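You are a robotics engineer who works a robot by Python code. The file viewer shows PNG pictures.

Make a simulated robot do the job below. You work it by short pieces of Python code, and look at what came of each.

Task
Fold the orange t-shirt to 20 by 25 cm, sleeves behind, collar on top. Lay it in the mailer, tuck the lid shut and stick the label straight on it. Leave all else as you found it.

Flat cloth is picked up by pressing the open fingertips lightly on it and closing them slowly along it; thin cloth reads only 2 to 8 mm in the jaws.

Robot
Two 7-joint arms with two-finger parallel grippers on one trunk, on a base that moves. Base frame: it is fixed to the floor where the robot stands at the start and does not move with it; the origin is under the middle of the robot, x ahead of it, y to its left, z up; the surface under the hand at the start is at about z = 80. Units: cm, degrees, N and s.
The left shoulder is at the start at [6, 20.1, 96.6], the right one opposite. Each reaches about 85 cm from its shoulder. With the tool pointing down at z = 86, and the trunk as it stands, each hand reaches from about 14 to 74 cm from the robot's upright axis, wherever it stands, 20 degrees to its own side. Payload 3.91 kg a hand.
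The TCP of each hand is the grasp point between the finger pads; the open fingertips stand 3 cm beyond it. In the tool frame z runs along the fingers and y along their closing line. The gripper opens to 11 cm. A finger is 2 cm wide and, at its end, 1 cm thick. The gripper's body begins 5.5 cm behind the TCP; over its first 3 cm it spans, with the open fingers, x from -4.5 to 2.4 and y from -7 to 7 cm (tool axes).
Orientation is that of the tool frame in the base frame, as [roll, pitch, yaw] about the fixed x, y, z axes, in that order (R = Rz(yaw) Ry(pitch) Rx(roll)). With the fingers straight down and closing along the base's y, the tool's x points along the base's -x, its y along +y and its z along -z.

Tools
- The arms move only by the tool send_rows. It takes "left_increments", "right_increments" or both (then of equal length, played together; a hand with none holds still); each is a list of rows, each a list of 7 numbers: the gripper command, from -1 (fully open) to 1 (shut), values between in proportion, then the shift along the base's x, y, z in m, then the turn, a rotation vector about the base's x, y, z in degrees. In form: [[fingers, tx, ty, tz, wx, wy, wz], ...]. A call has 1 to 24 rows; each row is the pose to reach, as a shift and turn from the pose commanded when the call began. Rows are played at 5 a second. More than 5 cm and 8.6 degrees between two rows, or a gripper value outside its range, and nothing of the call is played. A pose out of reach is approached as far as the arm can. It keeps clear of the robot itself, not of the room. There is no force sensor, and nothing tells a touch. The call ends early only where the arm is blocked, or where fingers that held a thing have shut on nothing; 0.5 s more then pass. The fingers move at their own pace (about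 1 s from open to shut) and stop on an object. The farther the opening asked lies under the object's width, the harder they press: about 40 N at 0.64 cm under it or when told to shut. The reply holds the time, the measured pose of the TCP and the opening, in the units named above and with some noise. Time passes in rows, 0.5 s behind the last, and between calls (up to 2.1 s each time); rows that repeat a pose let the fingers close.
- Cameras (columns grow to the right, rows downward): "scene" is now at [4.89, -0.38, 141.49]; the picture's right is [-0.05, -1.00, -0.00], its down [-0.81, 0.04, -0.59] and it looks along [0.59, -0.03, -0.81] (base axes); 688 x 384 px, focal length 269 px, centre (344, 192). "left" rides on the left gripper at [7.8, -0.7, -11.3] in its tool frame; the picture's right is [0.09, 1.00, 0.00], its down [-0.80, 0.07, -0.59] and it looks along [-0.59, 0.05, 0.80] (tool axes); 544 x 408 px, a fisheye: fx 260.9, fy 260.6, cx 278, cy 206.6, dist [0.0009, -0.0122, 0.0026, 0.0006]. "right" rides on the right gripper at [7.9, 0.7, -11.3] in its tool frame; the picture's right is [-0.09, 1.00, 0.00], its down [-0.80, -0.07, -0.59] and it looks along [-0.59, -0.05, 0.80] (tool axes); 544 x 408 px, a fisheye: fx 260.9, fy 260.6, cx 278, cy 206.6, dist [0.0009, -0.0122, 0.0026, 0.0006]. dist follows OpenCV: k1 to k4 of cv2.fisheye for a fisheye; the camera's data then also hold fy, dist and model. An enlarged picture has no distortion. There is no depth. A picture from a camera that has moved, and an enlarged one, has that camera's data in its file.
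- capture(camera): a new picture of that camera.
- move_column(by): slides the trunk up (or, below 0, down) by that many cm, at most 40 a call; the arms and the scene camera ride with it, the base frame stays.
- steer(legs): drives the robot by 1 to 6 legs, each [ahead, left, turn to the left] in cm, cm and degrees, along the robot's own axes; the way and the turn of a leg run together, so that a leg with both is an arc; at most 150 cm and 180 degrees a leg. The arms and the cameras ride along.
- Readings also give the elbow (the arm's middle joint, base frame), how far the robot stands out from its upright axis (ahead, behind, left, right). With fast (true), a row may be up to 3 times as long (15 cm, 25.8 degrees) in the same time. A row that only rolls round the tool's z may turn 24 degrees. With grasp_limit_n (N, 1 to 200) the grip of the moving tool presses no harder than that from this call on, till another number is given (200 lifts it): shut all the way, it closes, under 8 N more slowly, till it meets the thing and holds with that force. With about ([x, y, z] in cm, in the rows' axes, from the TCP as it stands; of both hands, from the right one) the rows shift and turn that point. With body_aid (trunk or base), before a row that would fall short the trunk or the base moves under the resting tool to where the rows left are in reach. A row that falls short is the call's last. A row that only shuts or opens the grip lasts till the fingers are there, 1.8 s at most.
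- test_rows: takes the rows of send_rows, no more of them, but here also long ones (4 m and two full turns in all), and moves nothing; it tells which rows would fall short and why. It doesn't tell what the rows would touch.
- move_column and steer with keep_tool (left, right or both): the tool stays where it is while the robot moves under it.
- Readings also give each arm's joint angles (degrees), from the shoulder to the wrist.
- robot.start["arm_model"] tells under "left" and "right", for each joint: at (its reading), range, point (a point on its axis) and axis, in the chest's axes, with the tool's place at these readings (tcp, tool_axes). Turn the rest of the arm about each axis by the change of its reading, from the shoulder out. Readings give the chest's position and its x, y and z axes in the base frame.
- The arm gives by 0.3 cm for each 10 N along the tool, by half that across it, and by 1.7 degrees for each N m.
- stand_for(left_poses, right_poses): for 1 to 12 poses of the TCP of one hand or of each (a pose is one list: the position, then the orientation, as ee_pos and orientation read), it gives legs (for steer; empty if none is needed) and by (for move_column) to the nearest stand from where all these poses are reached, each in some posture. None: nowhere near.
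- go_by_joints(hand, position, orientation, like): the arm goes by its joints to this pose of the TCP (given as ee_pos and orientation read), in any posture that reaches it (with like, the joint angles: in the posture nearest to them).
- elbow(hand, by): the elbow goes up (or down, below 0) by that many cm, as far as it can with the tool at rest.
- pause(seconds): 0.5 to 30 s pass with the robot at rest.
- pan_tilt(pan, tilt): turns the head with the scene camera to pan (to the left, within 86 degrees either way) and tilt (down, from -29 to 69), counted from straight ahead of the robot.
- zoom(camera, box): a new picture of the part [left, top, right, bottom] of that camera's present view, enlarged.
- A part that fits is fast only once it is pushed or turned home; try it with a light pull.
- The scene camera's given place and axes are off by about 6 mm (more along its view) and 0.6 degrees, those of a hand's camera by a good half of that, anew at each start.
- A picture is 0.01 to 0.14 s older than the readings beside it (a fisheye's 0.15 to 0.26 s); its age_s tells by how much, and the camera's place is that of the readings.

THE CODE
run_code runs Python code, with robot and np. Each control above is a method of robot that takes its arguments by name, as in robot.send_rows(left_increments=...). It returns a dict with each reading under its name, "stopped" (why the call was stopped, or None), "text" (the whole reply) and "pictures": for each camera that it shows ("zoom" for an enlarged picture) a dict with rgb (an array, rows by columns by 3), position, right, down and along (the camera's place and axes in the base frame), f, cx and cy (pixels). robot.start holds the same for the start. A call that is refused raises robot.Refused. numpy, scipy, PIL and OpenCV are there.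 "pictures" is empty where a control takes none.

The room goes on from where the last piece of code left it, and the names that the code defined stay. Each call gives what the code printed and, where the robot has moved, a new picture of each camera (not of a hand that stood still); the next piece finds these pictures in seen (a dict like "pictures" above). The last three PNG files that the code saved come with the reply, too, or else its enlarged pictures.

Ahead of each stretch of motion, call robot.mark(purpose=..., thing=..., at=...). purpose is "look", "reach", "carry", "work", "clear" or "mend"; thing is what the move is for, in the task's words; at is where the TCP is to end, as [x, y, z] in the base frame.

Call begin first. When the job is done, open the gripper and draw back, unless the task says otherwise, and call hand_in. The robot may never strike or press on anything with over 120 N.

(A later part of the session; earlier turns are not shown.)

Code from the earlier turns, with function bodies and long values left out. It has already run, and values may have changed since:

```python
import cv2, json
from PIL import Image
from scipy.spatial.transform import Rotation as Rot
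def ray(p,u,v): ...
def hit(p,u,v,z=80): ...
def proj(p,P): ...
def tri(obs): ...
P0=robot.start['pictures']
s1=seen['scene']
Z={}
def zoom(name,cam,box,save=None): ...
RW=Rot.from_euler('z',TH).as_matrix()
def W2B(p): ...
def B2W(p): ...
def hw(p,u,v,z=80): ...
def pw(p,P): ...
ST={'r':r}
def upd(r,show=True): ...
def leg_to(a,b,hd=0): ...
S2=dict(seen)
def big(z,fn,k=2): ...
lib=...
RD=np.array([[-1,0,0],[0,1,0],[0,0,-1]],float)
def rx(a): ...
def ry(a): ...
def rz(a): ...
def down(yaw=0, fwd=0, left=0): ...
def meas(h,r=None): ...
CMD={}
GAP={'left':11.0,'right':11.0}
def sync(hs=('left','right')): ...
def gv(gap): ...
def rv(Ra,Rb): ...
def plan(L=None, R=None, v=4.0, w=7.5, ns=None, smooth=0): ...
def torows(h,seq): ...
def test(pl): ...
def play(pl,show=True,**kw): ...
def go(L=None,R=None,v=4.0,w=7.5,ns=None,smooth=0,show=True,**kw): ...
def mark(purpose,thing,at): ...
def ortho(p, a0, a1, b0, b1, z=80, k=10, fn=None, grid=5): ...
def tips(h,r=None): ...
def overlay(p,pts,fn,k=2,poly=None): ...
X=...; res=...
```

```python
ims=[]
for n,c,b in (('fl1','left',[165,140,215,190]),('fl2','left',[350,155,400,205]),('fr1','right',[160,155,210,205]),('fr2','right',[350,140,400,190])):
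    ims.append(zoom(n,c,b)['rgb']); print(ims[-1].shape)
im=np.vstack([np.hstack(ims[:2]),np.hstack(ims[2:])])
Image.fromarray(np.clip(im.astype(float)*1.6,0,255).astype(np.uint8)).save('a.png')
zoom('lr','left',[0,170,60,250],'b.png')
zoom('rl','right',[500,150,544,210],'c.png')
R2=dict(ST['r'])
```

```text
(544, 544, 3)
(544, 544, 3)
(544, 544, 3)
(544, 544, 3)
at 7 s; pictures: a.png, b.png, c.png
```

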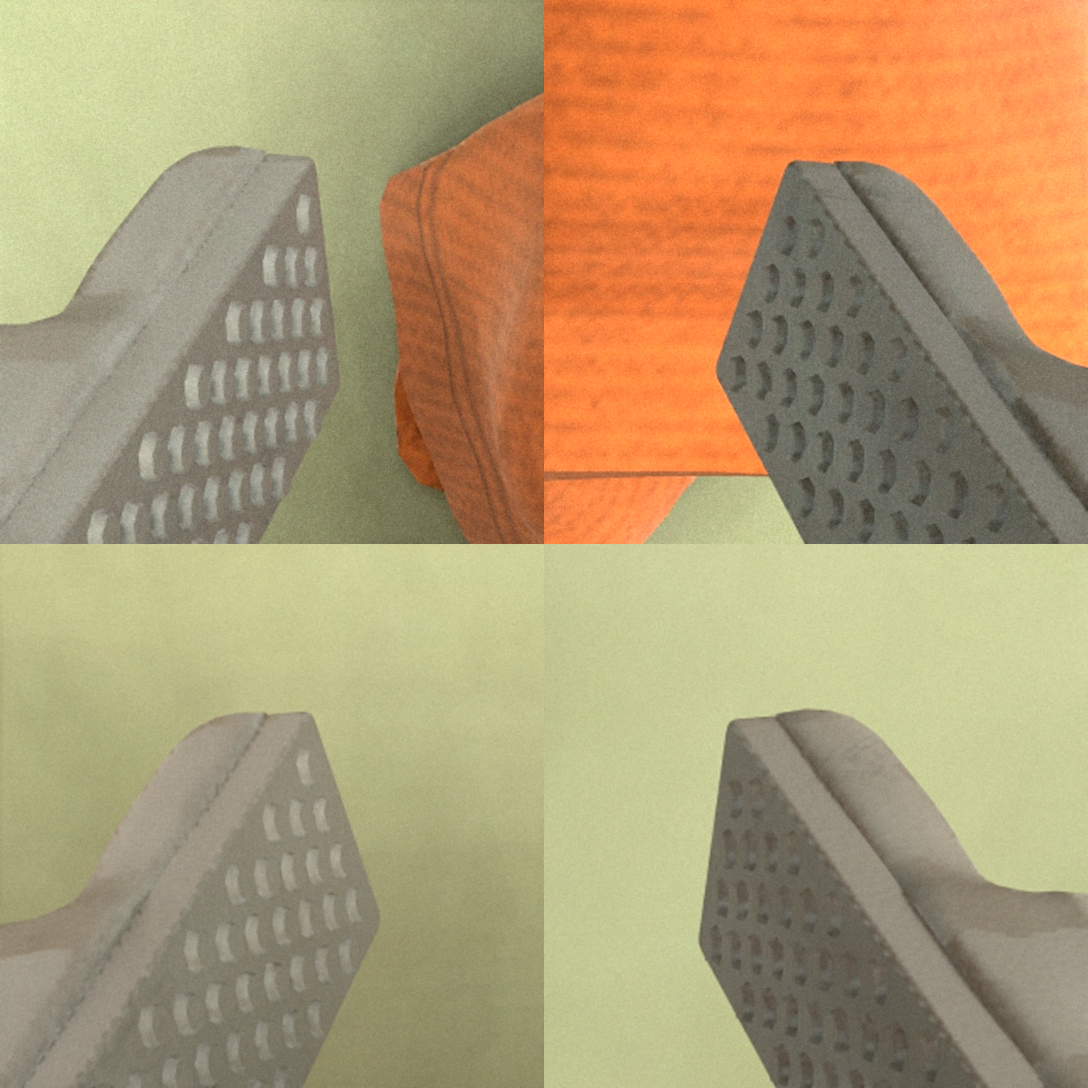

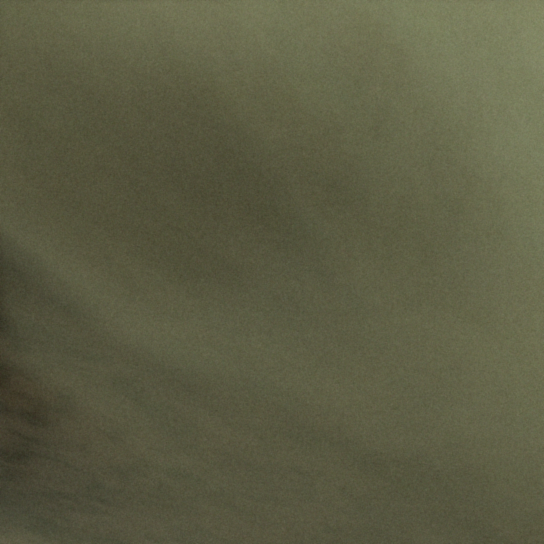

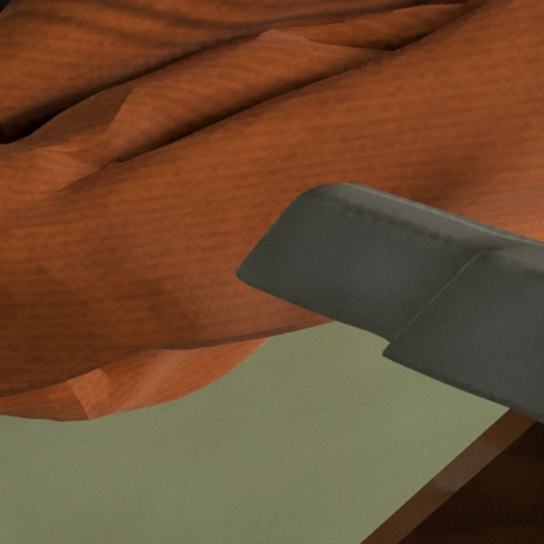

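```python
from scipy.optimize import least_squares
CAL={c:np.zeros(6) for c in('scene','left','right')}
def Rc_of(p): return np.stack([p['right'],p['down'],p['along']],1)
def tag(p,cam,base=None):
    p['cam']=cam; p['Rc']=Rc_of(base or p); return p
for n,c in dict(h1='scene',h2='left',h3='right',h4='scene',h5='left',h6='left',c1='scene',c2='left',f1='scene',f2='scene',fl1='left',fl2='left',fr1='right',fr2='right',rl='right').items(): tag(Z[n],c,S2[c])
for c in S2: tag(S2[c],c)
for c in P0: tag(P0[c],c)
tag(s1,'scene')
for n in('m1','m2'): tag(Z[n],'scene',s1)
for n,c in dict(m3='right',m4='left',m5='right').items(): tag(Z[n],c,P0[c])
def fix(p,cal=None):
    x=(cal or CAL)[p['cam']]; Rc=p['Rc']; D=Rc@Rot.from_rotvec(x[:3],degrees=True).as_matrix()@Rc.T
    q={k:v for k,v in p.items()}
    q['position']=p['position']+Rc@x[3:]
    for k in('right','down','along'): q[k]=D@p[k]
    return q
def snap(name,cam,save=None,k=1):
    p=tag(robot.capture(camera=cam)['pictures'][cam],cam); Z[name]=p
    if save: big(p,save,k)
    return p
def zoom(name,cam,box,save=None,k=1):
    b=robot.capture(camera=cam)['pictures'][cam]
    z=robot.zoom(camera=cam,box=[int(x) for x in box])['pictures']['zoom']; Z[name]=tag(z,cam,b)
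    if save: big(z,save,k)
    return z
def F(n): return fix(Z[n] if isinstance(n,str) else n)
def T3(*obs):
    X,res=tri([(F(a),u,v) for a,u,v in obs]); return B2W(X),np.round(res,2)
def H(n,u,v,z=None): return hw(F(n),u,v,ZT if z is None else z)
ZT=80.0
def tp(h,r,x,s):
    p,Rm=meas(h,r); return W2B(p+Rm@np.array([x,s*r[h+'_finger_gap']/2,3]))
KN=[] # (pic,u,v,hand,reading,xsign,ysign)
KN+=[('fl1',314,158,'left',R2,1,-1),('fl1',340,385,'left',R2,-1,-1),('fl2',790-544,160,'left',R2,1,1),('fl2',715-544,373,'left',R2,-1,1)]
KN+=[('fr1',311,712-544,'right',R2,1,-1),('fr1',381,920-544,'right',R2,-1,-1),('fr2',729-544,719-544,'right',R2,1,1),('fr2',698-544,943-544,'right',R2,-1,1)]
KN+=[('f1',379/2,461/2,'left',R2,1,1),('f1',397/2,372/2,'left',R2,-1,1),('f1',1055/2,459/2,'left',R2,1,-1),('f2',260/2,519/2,'right',R2,1,1),('f2',1003/2,515/2,'right',R2,1,-1),('f2',970/2,415/2,'right',R2,-1,-1)]
KN+=[('rl',236,274,'left',R2,-1,-1)]
UN=[[('h4',736/2,654/2),('h5',300/2,373/2)],[('h4',1153/2,307/2),('fl1',388,178),('h3',214,467)],[('h4',515/2,706/2),('h5',633/2,272/2),('h3',433,340)],[('c1',194,192),('c2',289,445)]]
def bundle():
    cams=['scene','left','right']
    def res(x):
        cal={c:x[6*i:6*i+6] for i,c in enumerate(cams)}; hwid=x[18]; out=[]
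        for i,c in enumerate(cams):
            sr,st=(0.45,0.45) if c=='scene' else (0.28,0.28)
            out+=list(cal[c][:3]/sr)+list(cal[c][3:]/(st*np.array([1,1,1.5])))
        out.append((hwid-1)/0.1)
        def e(n,u,v,X):
            p=fix(Z[n],cal); d=ray(p,u,v); w=X-p['position']; dist=np.linalg.norm(w)
            return list(np.cross(d,w)/(0.06+0.001*dist))
        for n,u,v,h,r,xs,ys in KN: out+=e(n,u,v,tp(h,r,xs*hwid,ys))
        for o in UN:
            X,_=tri([(fix(Z[n],cal),u,v) for n,u,v in o])
            for n,u,v in o: out+=e(n,u,v,X)
        return np.array(out)
    s_=least_squares(res,np.r_[np.zeros(18),1.0],loss='soft_l1')
    for i,c in enumerate(cams): CAL[c]=s_.x[6*i:6*i+6]
    print(CAL,'hw',s_.x[18],'rms',np.sqrt(np.mean(s_.fun**2)))
bundle()
for o in UN: print(T3(*o))
print('hemF',T3(('h4',1085/2,112/2),('h6',350/2,888/2)))
print('lump',T3(('h4',900/2,42/2),('h6',625/2,1043/2)))
ortho(F('h1'),30,65,58,95,z=81,k=24,fn='a.png');
```

```text
{'scene': array([-0.21, -0.39,  0.29, -0.27,  0.25,  0.07]), 'left': array([ 0.15,  0.  ,  0.03, -0.37,  0.15,  0.41]), 'right': array([-0.27,  0.19,  0.14, -0.06, -0.03,  0.24])} hw 0.969331069723828 rms 0.8278247191556583
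(array([39.77, 75.53, 80.42]), array([0.06, 0.06]))
(array([50.22, 65.77, 80.24]), array([0.03, 0.03, 0.05]))
(array([37.77, 80.24, 81.78]), array([0.11, 0.11, 0.07]))
(array([ 33.05, 102.55,  79.61]), array([0.09, 0.09]))
hemF (array([55.24, 67.66, 82.23]), array([0.02, 0.02]))
lump (array([52.85, 71.67, 87.9 ]), array([0.04, 0.04]))
at 7 s; pictures: a.png
```

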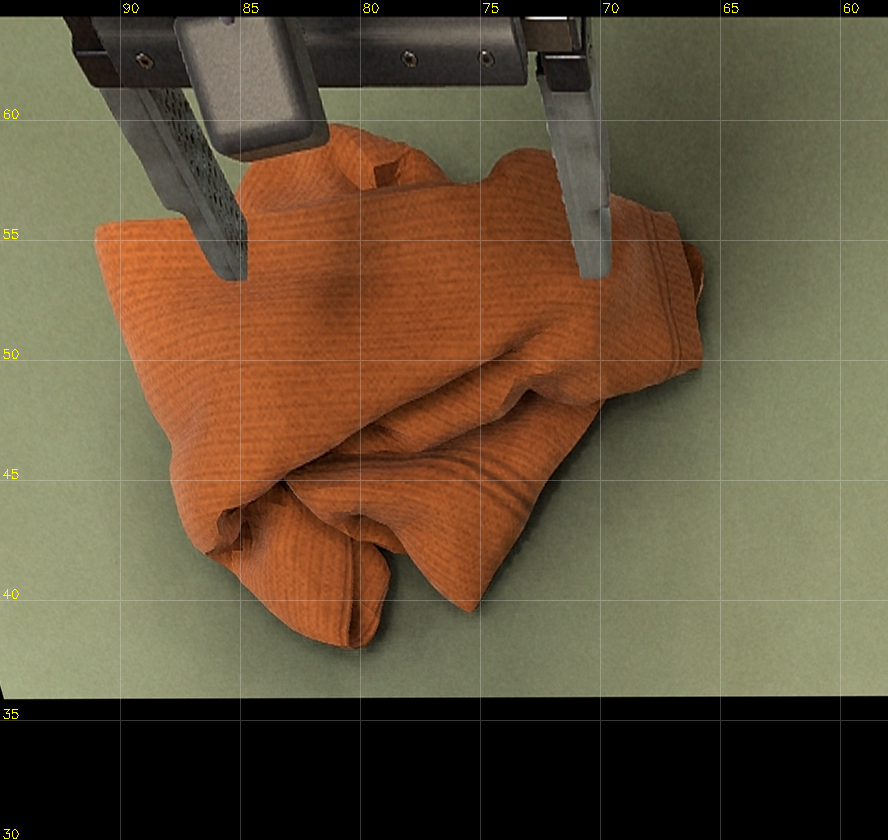

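```python
G=[52.7,67.4,83.2]
pl=plan(L=[([52.7,67.4,92],down(90),9.0),(G,down(90),9.0)],v=[4,3],w=8.3,smooth=1)
test(pl)
mark('reach','orange t-shirt',G)
play(pl)
zoom('g','scene',[260,120,400,220],'a.png',2);
```

```text
TEST n 14 : every row is in reach
t 10.7 stopped None
  left W [52.61 67.4  83.28] ori [179.9, -0.1, -85.6] gap 9.13 q [-30.7, 46.3, -17.2, 89.0, -8.3, 52.6, 112.9] elb [ 29.6   77.16 122.8 ]
  right W [42.5  40.3  99.71] ori [-180.0, -0.2, -175.2] gap 11.0 q [-8.6, 8.8, 5.2, 101.9, -21.0, 75.4, 20.2] elb [ 14.12  29.7  128.3 ]
  base W [ 2.73 60.45] hd 0.2 chest z 96.59
  err left [-0.09  0.    0.08] [-0.1  0.1 -0. ]
at 11 s; pictures: scene, left, a.png
```

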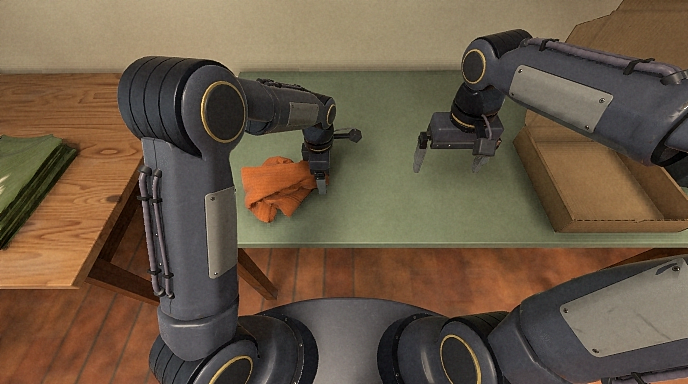

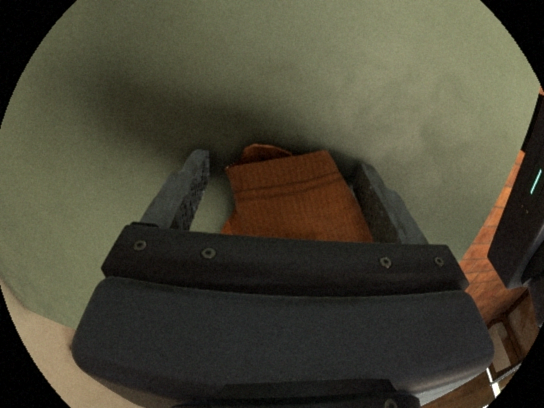

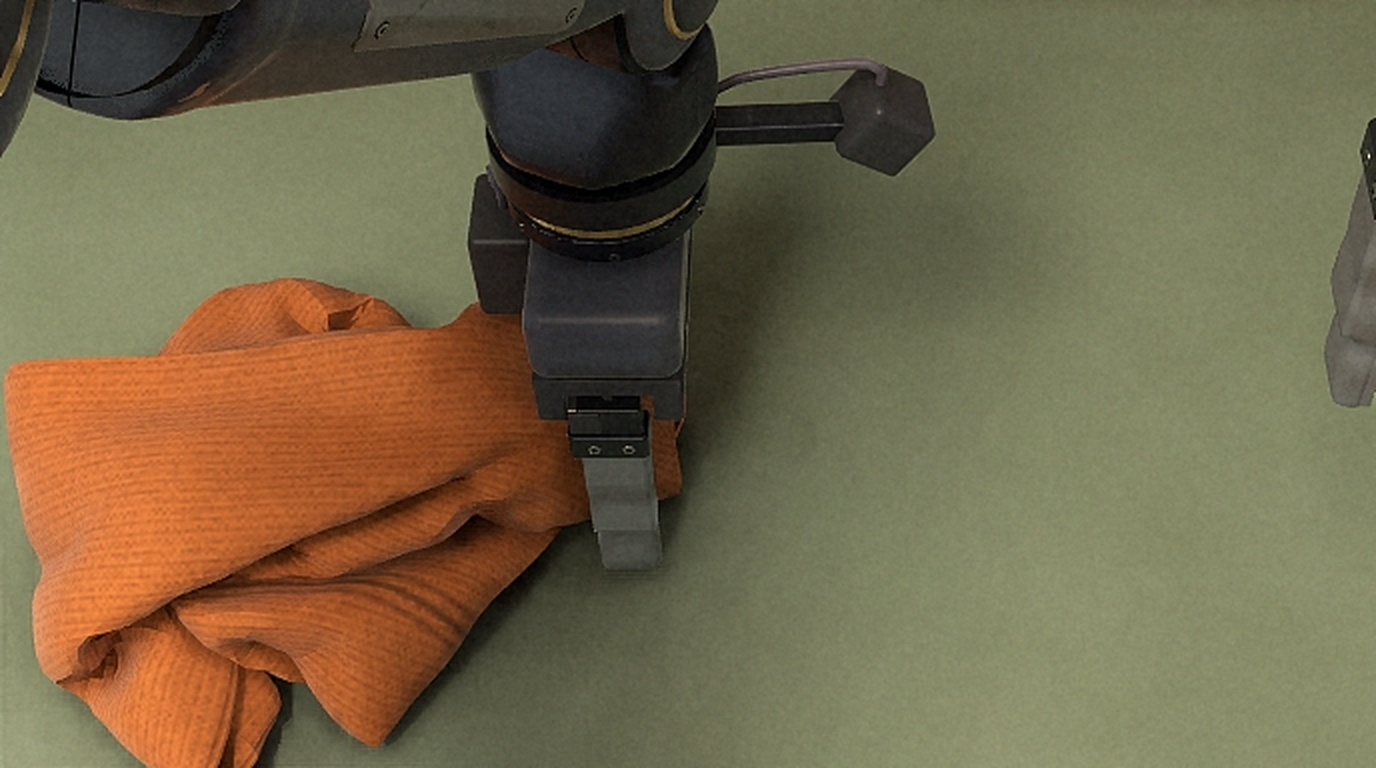

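```python
mark('reach','orange t-shirt',G)
go(L=[(None,None,0.0),(None,None,0.0)],ns=[6,2])
pl=plan(L=[([52.7,69,95],down(90,0,-10),0),([52,70,122],down(90,0,-60),0)],v=4,smooth=1)
test(pl)
```

```text
t 14.7 stopped None
  left W [52.58 67.37 83.31] ori [179.7, 0.2, -85.7] gap 0.46 q [-30.9, 46.4, -17.3, 88.8, -8.4, 53.0, 112.9] elb [ 29.6   77.06 122.8 ]
  right W [42.49 40.29 99.71] ori [-180.0, -0.2, -175.2] gap 11.0 q [-8.6, 8.8, 5.2, 101.9, -21.0, 75.4, 20.2] elb [ 14.12  29.7  128.3 ]
  base W [ 2.73 60.45] hd 0.2 chest z 96.59
  err left [-0.12 -0.03  0.11] [ 0.2  0.3 -0.1]
TEST n 10 : every row is in reach
at 15 s; pictures: scene, left
```

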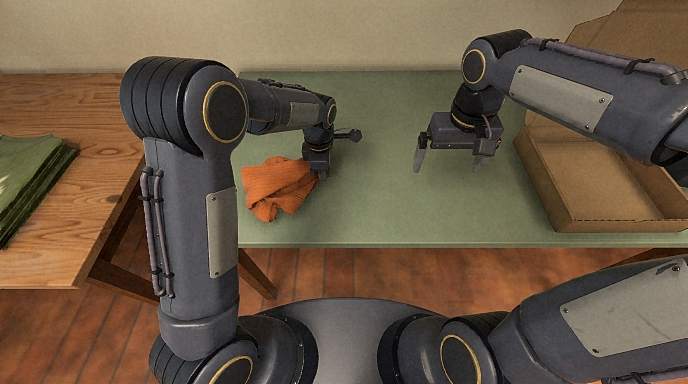

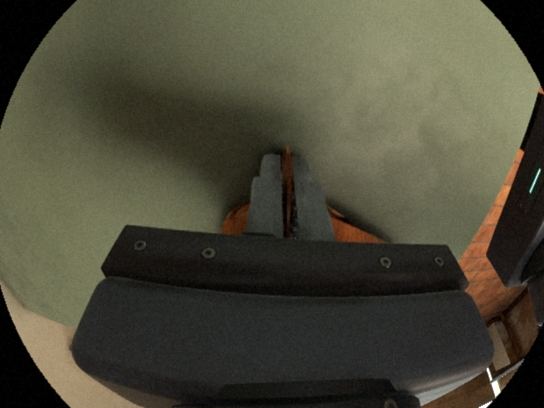

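```python
mark('work','orange t-shirt',[52,70,139])
play(pl)
upd(robot.move_column(by=17)); sync()
zoom('g','scene',[200,30,480,230],'a.png',2);
```

```text
t 18.0 stopped None
  left W [ 51.94  69.99 121.98] ori [179.8, -59.8, -85.4] gap 0.46 q [-9.7, 22.1, -2.9, 59.4, 40.5, 92.3, 100.7] elb [ 21.03  89.55 126.79]
  right W [42.49 40.34 99.73] ori [-180.0, -0.2, -175.2] gap 11.0 q [-8.6, 8.9, 5.2, 101.9, -21.0, 75.4, 20.2] elb [ 14.12  29.7  128.3 ]
  base W [ 2.73 60.46] hd 0.2 chest z 96.59
  err left [-0.06 -0.01 -0.02] [0.2  0.1  0.03]
t 20.7 stopped None
  left W [ 51.98  69.97 138.95] ori [179.8, -59.8, -85.3] gap 0.46 q [-8.9, 22.1, -1.5, 59.5, 39.9, 91.9, 101.0] elb [ 21.04  89.65 143.7 ]
  right W [ 42.48  40.32 116.61] ori [-180.0, -0.3, -175.2] gap 11.0 q [-8.4, 8.8, 5.3, 102.1, -21.0, 75.2, 20.2] elb [ 14.12  29.7  145.3 ]
  base W [ 2.73 60.46] hd 0.2 chest z 113.61
at 21 s; pictures: scene, right, left, a.png
```

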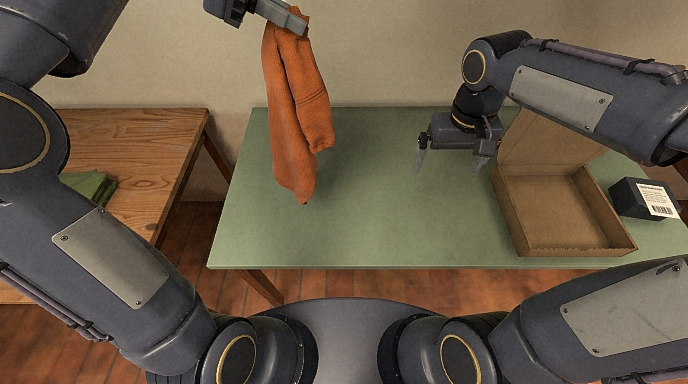

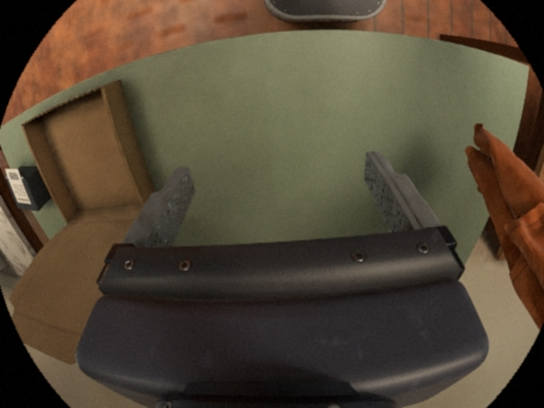

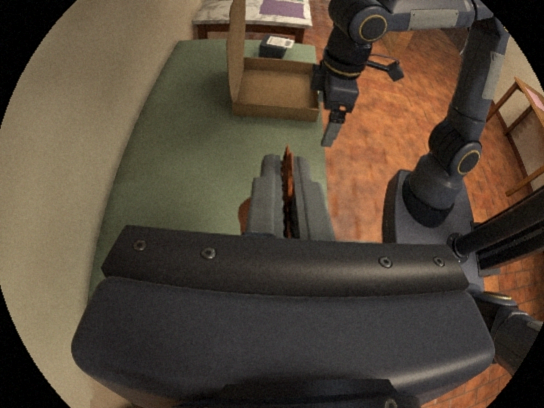

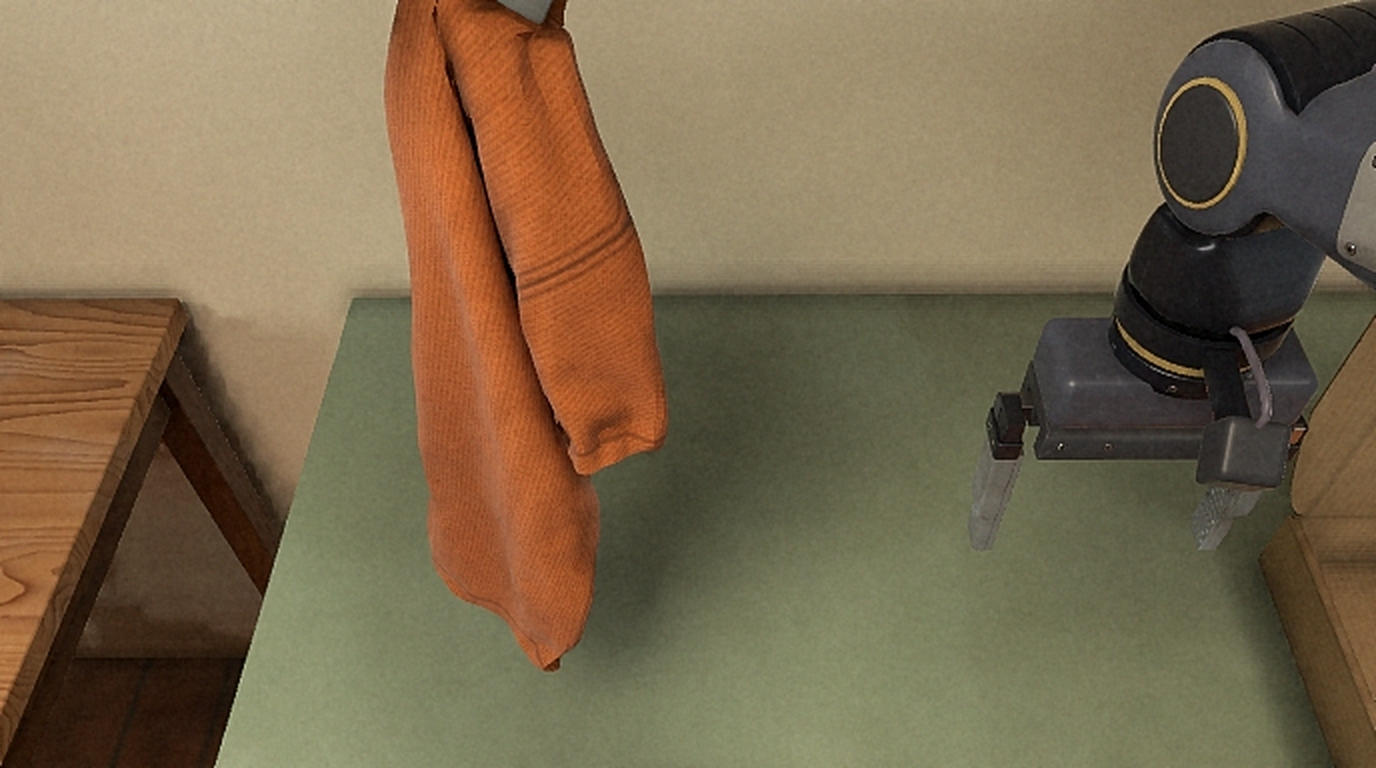

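```python
def zz(name,cam,box):
    return zoom(name,cam,box)['rgb']
a=zz('k1','scene',[245,0,355,62]);b=zz('k2','scene',[245,55,355,117]);c=zz('k3','scene',[245,105,355,167]);d=zz('k4','scene',[245,150,355,212])
Image.fromarray(np.vstack([a,b,c,d])).save('a.png')
zoom('k5','right',[450,110,544,230],'b.png',2)
zoom('k6','right',[460,190,544,340],'c.png',2);
```

```text
at 21 s; pictures: a.png, b.png, c.png
```

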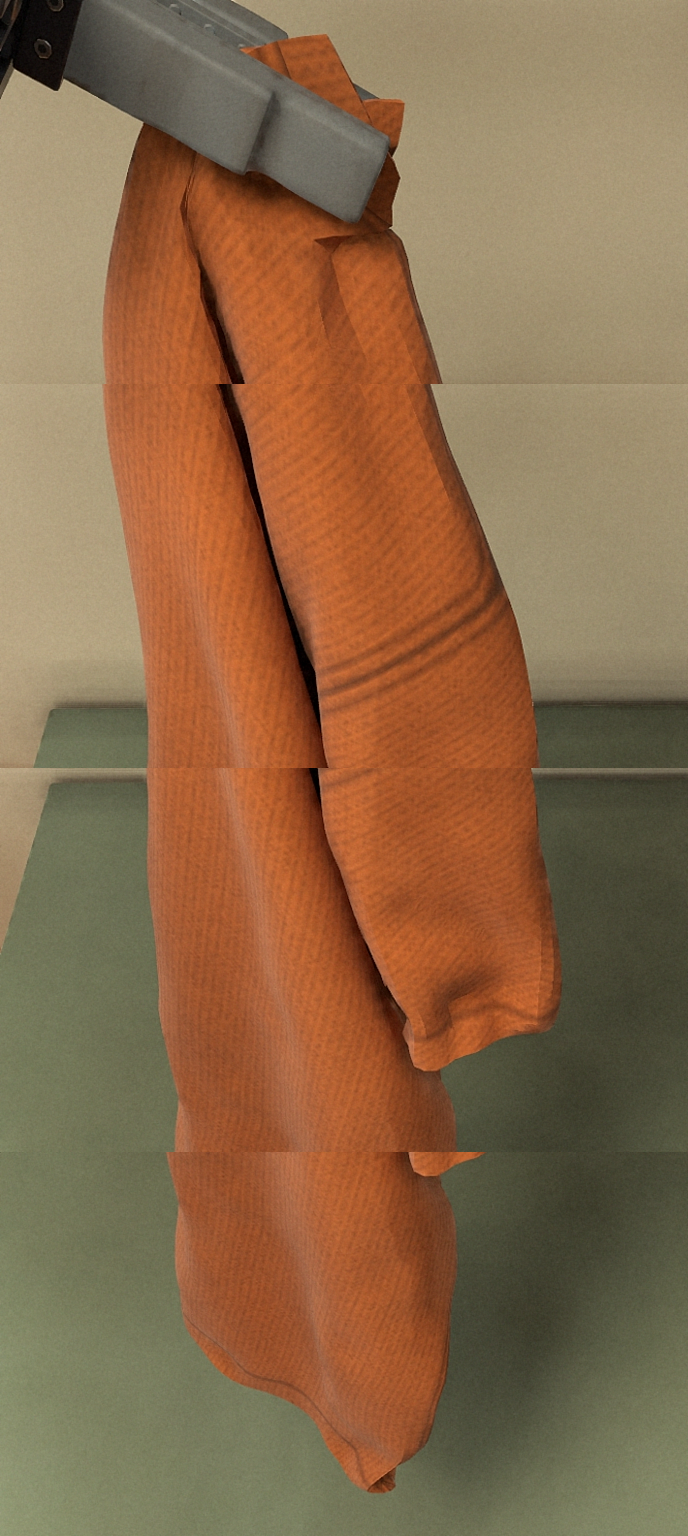

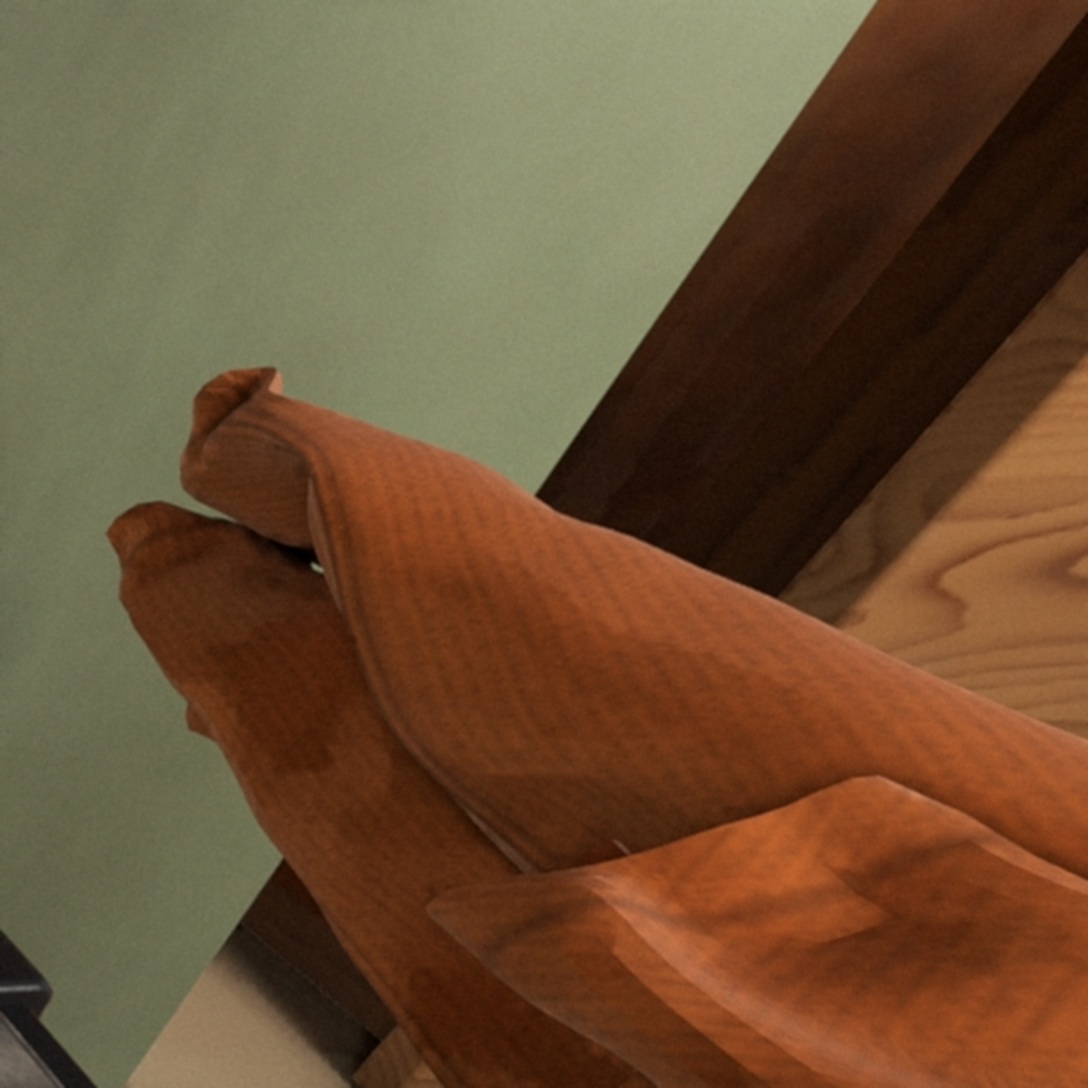

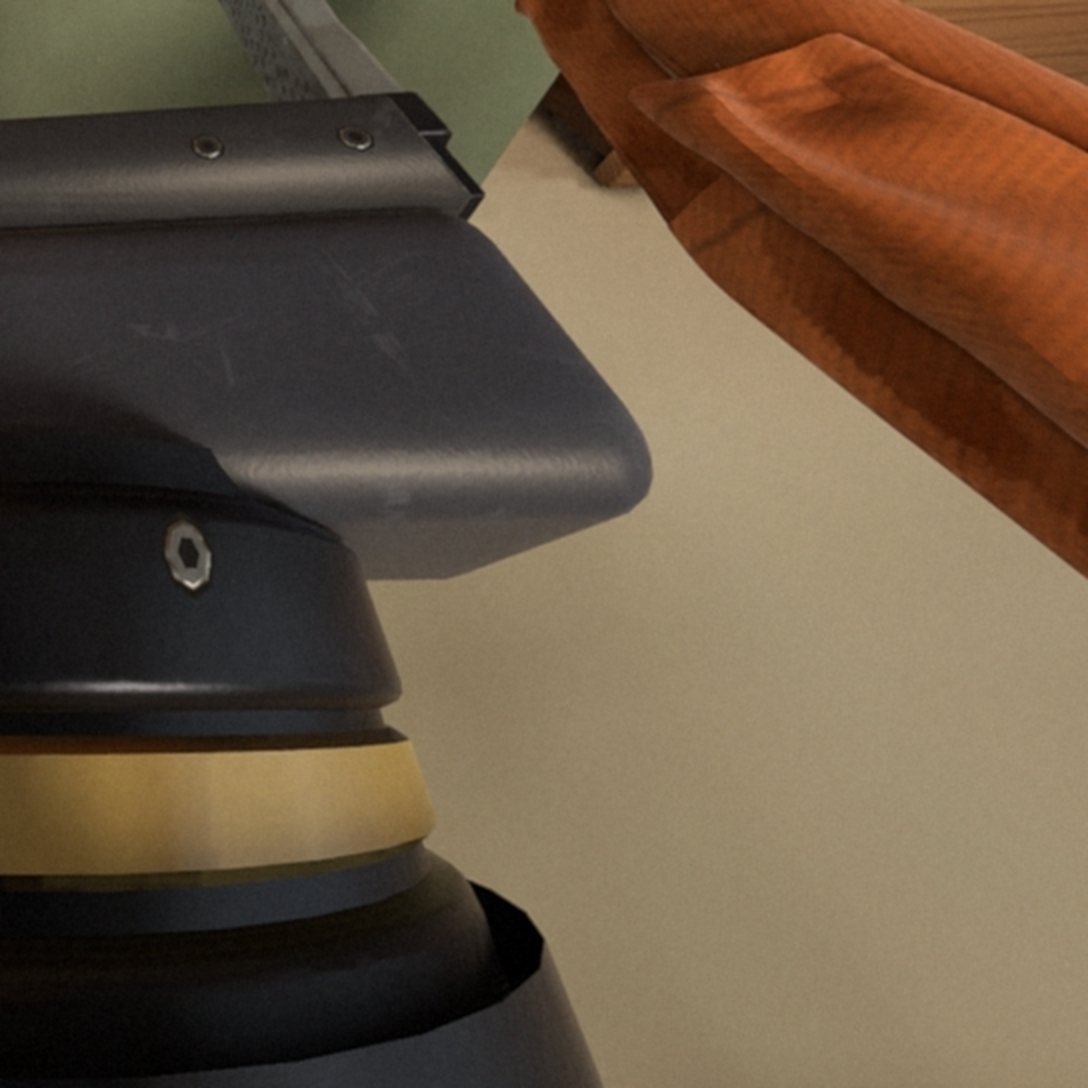

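```python
print('hem near',T3(('k4',380,338),('k5',250/2,370/2)))
print('sleeve c1',T3(('k3',420,302),('k5',875/2,777/2)))
print('sleeve c2',T3(('k3',553,256),('k5',430/2,908/2)))
def onplane(n,u,v,axis,val):
    p=F(n); d=B2W(ray(p,u,v)); o=B2W(p['position']); return o+d*(val-o[axis])/d[axis]
for a_ in(48,50,52): print('shoulder',onplane('k2',505,600-384,0,a_),'pit',onplane('k2',320,695-384,0,a_))
zoom('k7','right',[480,230,544,340],'a.png',2)
zoom('k8','left',[200,130,360,250],'b.png',2);
```

```text
hem near (array([45.11, 72.11, 94.98]), array([0.04, 0.04]))
sleeve c1 (array([ 46.93,  68.48, 113.55]), array([0., 0.]))
sleeve c2 (array([ 50.03,  63.88, 112.78]), array([0.13, 0.13]))
shoulder [ 48.    64.52 128.89] pit [ 48.    70.24 125.66]
shoulder [ 50.    64.71 127.46] pit [ 50.    70.71 124.07]
shoulder [ 52.    64.89 126.03] pit [ 52.    71.17 122.48]
at 21 s; pictures: a.png, b.png
```

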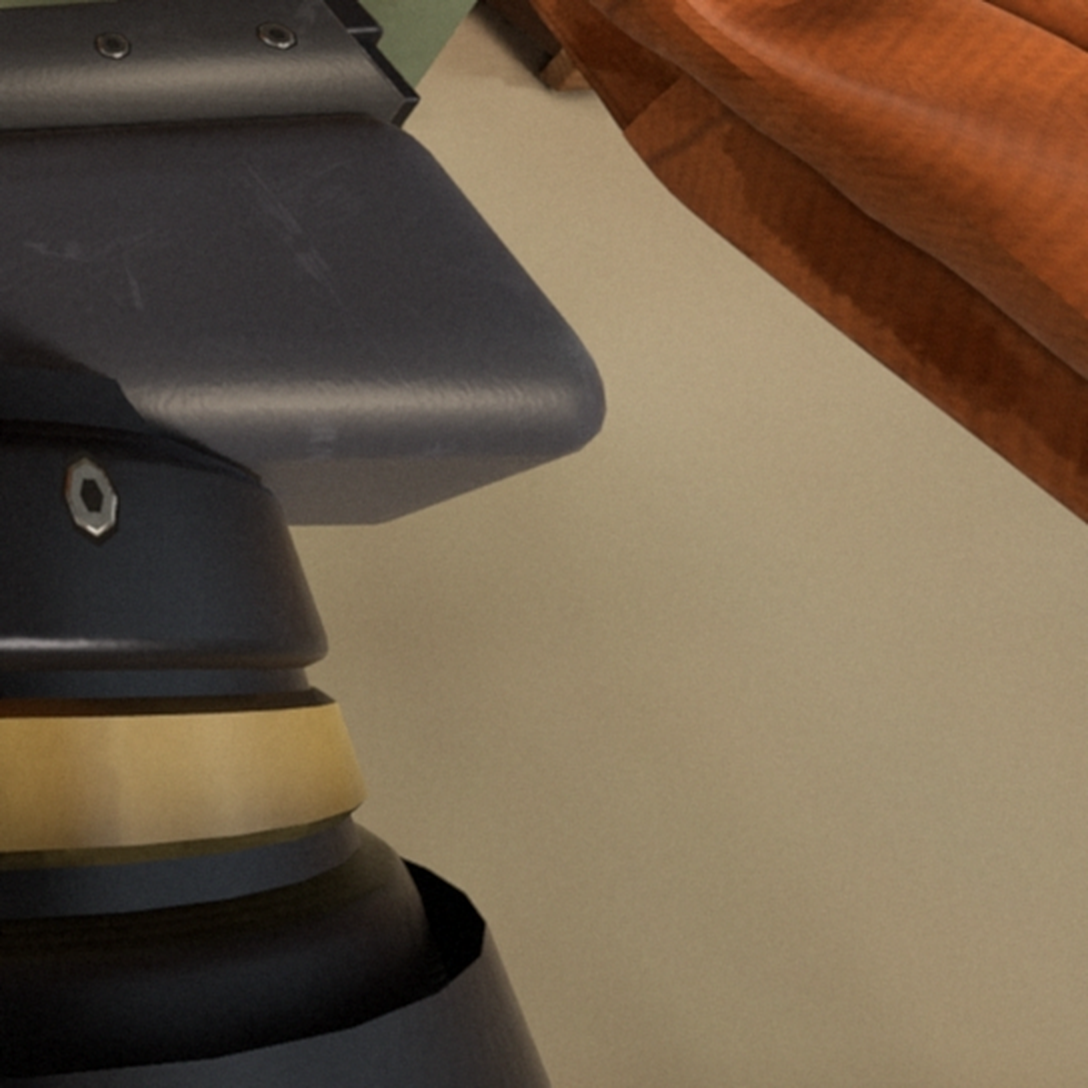

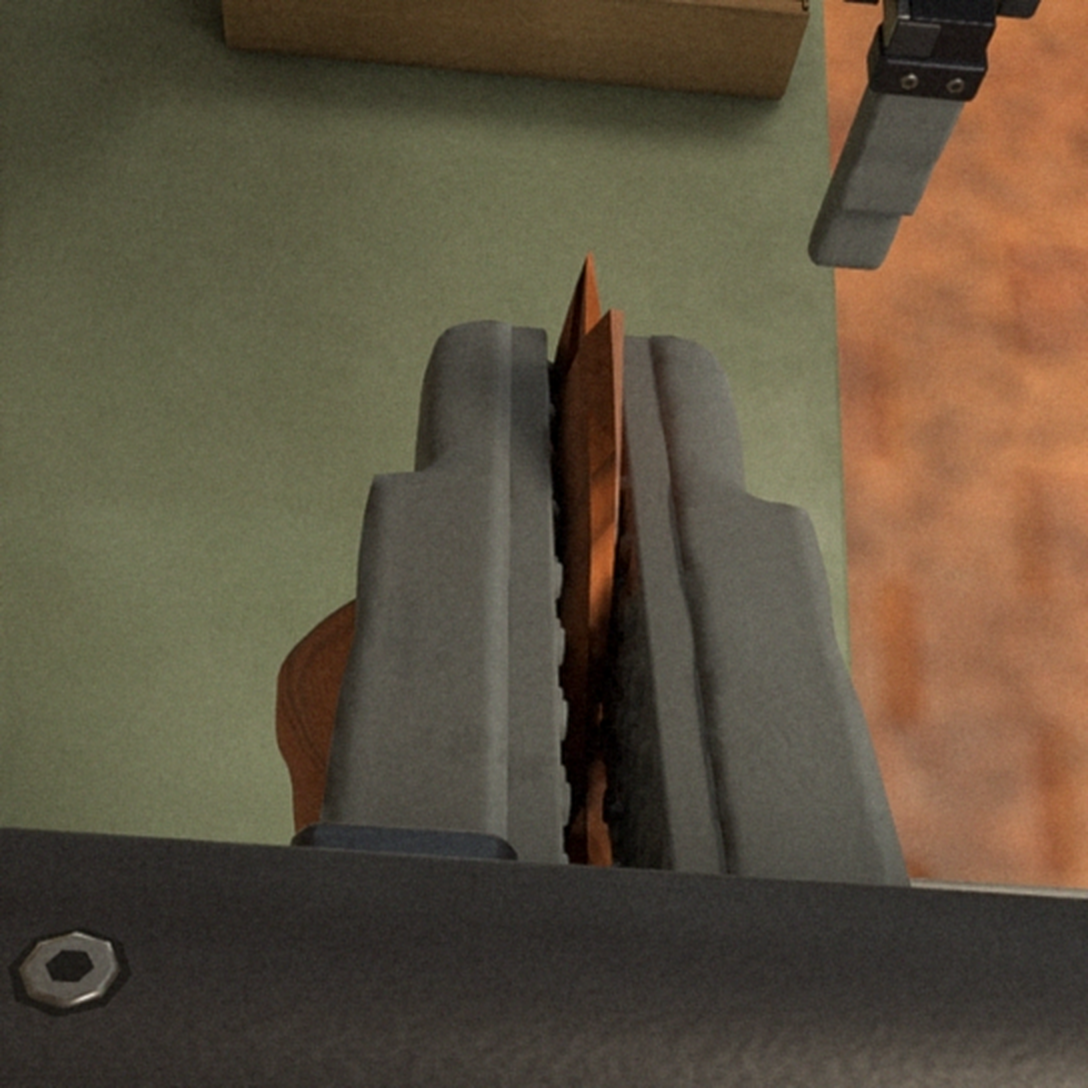

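```python
Rr=down(-90,0,80)
pl=plan(R=[([49.5,53,126],Rr,5.0)],w=8.3)
test(pl)
mark('reach','orange t-shirt',[49.5,65,127])
play(pl)
zoom('r1','right',[150,20,410,260],'a.png',2)
zoom('s1','scene',[235,0,415,160],'b.png',2);
```

```text
TEST n 14 : every row is in reach
t 25.2 stopped None
  left W [ 51.94  69.95 139.02] ori [179.8, -59.8, -85.3] gap 0.46 q [-8.9, 22.0, -1.5, 59.5, 39.9, 92.0, 101.1] elb [ 21.04  89.65 143.7 ]
  right W [ 49.33  53.04 126.24] ori [-179.2, -79.8, 93.6] gap 5.04 q [4.7, 20.9, 2.8, 94.8, 60.9, 78.2, 66.8] elb [ 20.97  28.78 142.99]
  base W [ 2.73 60.45] hd 0.2 chest z 113.61
  err right [-0.17  0.04  0.24] [-0.2   0.14 -0.01]
at 25 s; pictures: scene, right, a.png, b.png
```

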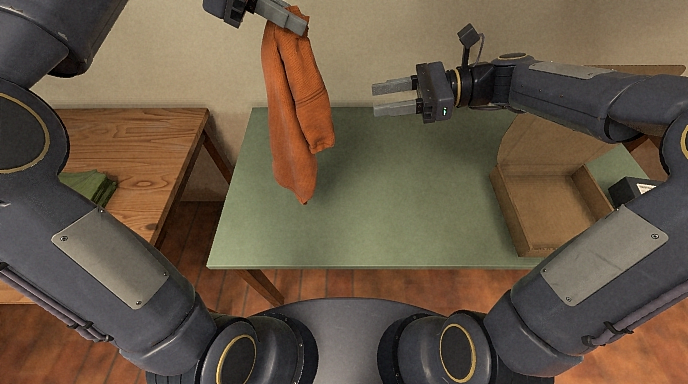

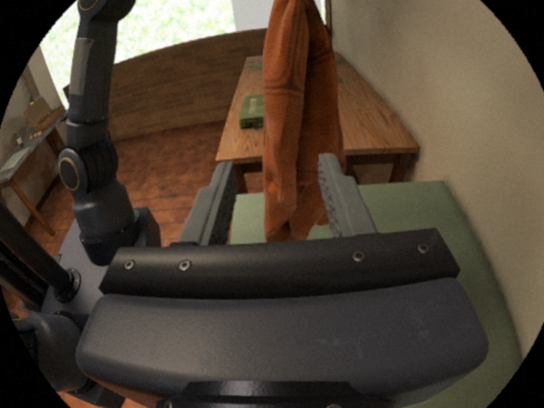

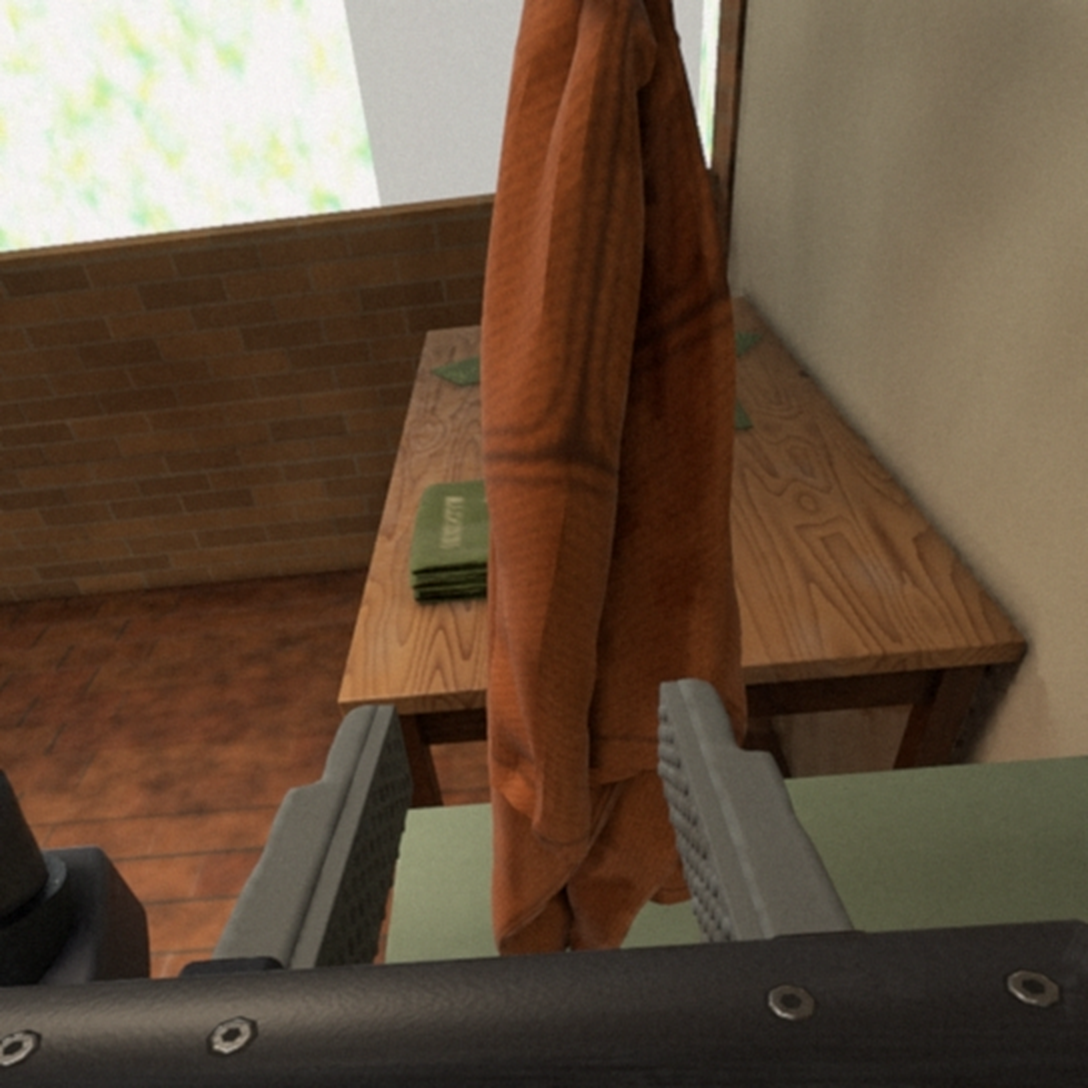

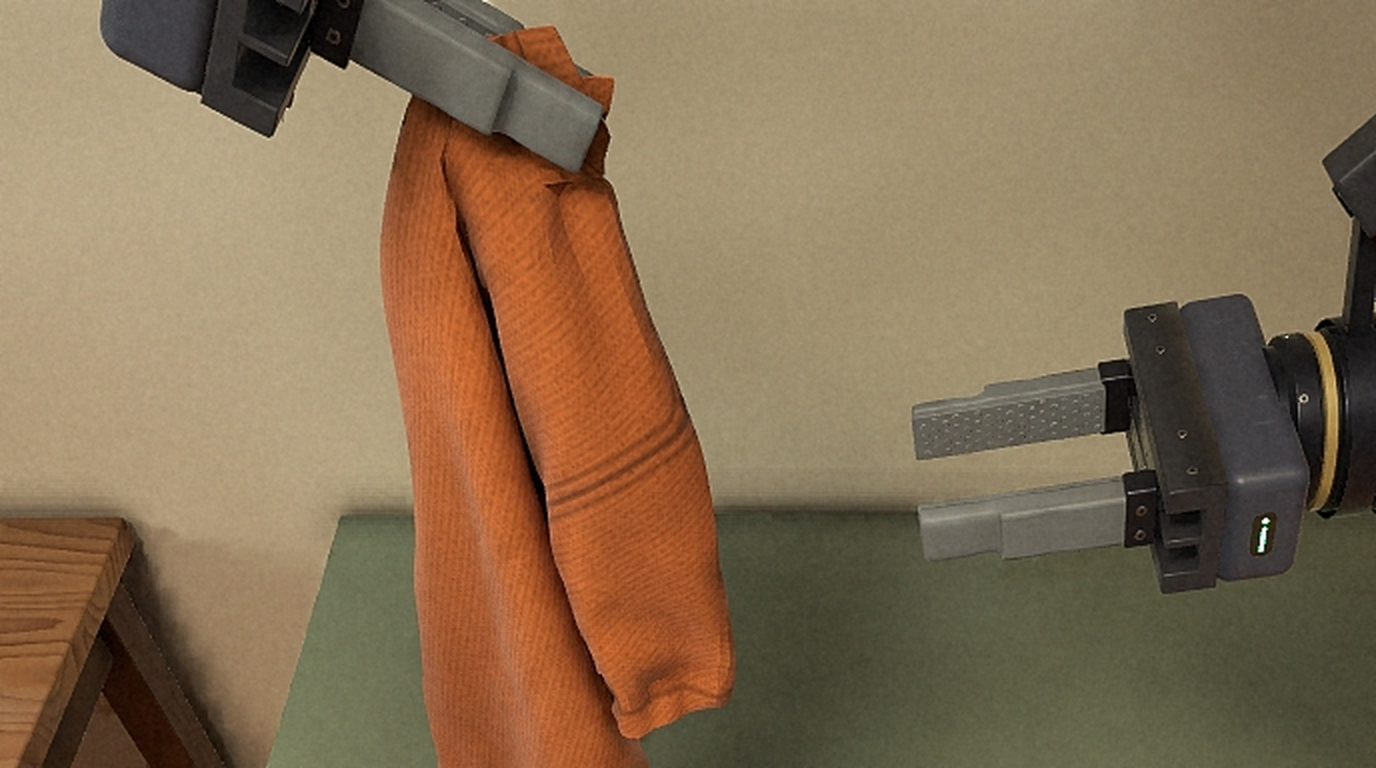

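```python
print('shoulder',T3(('r1',570/2,455/2),('s1',688/2,420/2)))
print('neck end',T3(('r1',625/2,10/2),('s1',612/2,190/2)))
for u,v in((485,455),(617,465),(640,350),(728,305),(500,300),(635,300)):
    print((u,v),[onplane('r1',u/2,v/2,1,b_) for b_ in(65,68,71)])
zoom('l2','left',[215,180,275,250],'a.png');
```

```text
shoulder (array([ 50.61,  64.92, 127.61]), array([0.07, 0.07]))
neck end (array([ 52.27,  67.03, 135.38]), array([0.09, 0.09]))
(485, 455) [array([ 48.46,  65.  , 127.85]), array([ 48.25,  68.  , 126.74]), array([ 48.03,  71.  , 125.62])]
(617, 465) [array([ 51.87,  65.  , 127.27]), array([ 52.13,  68.  , 126.07]), array([ 52.4 ,  71.  , 124.88])]
(640, 350) [array([ 52.44,  65.  , 129.87]), array([ 52.79,  68.  , 129.04]), array([ 53.14,  71.  , 128.21])]
(728, 305) [array([ 54.46,  65.  , 130.59]), array([ 55.08,  68.  , 129.87]), array([ 55.71,  71.  , 129.14])]
(500, 300) [array([ 49.24,  65.  , 131.18]), array([ 49.14,  68.  , 130.53]), array([ 49.04,  71.  , 129.88])]
(635, 300) [array([ 52.32,  65.  , 130.89]), array([ 52.65,  68.  , 130.2 ]), array([ 52.98,  71.  , 129.52])]
at 25 s; pictures: a.png
```

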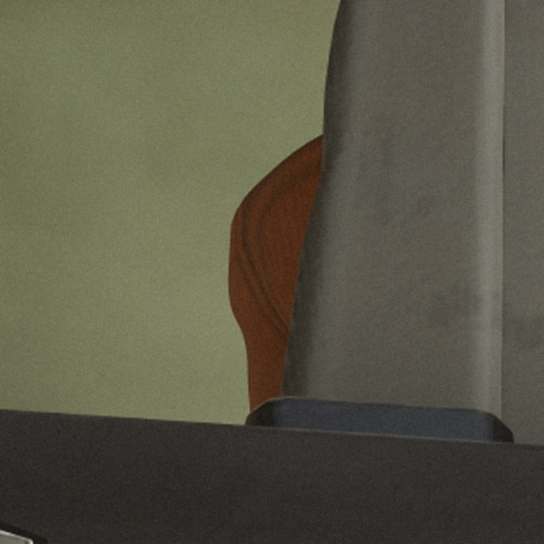

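```python
G=[50.5,65.0,128.2]
mark('reach','orange t-shirt',G)
go(R=[([50.5,59,128.4],Rr,5.4),(G,Rr,5.4),(None,None,0),(None,None,0)],v=3,ns=[0,0,4,2])
zoom('r1','right',[170,20,390,240],'a.png',2)
zoom('s1','scene',[235,0,415,160],'b.png',2);
```

```text
t 29.5 stopped None
  left W [ 51.96  69.98 139.01] ori [179.8, -59.8, -85.3] gap 0.46 q [-8.9, 22.0, -1.5, 59.5, 39.9, 92.0, 101.1] elb [ 21.04  89.65 143.7 ]
  right W [ 50.38  65.   128.37] ori [-178.6, -79.7, 93.0] gap 0.24 q [-7.8, 26.2, 8.3, 91.5, 64.1, 62.4, 72.8] elb [ 23.73  32.07 142.8 ]
  base W [ 2.73 60.45] hd 0.2 chest z 113.61
  err right [-0.12 -0.    0.17] [-0.3   0.25 -0.02]
at 30 s; pictures: scene, right, a.png, b.png
```

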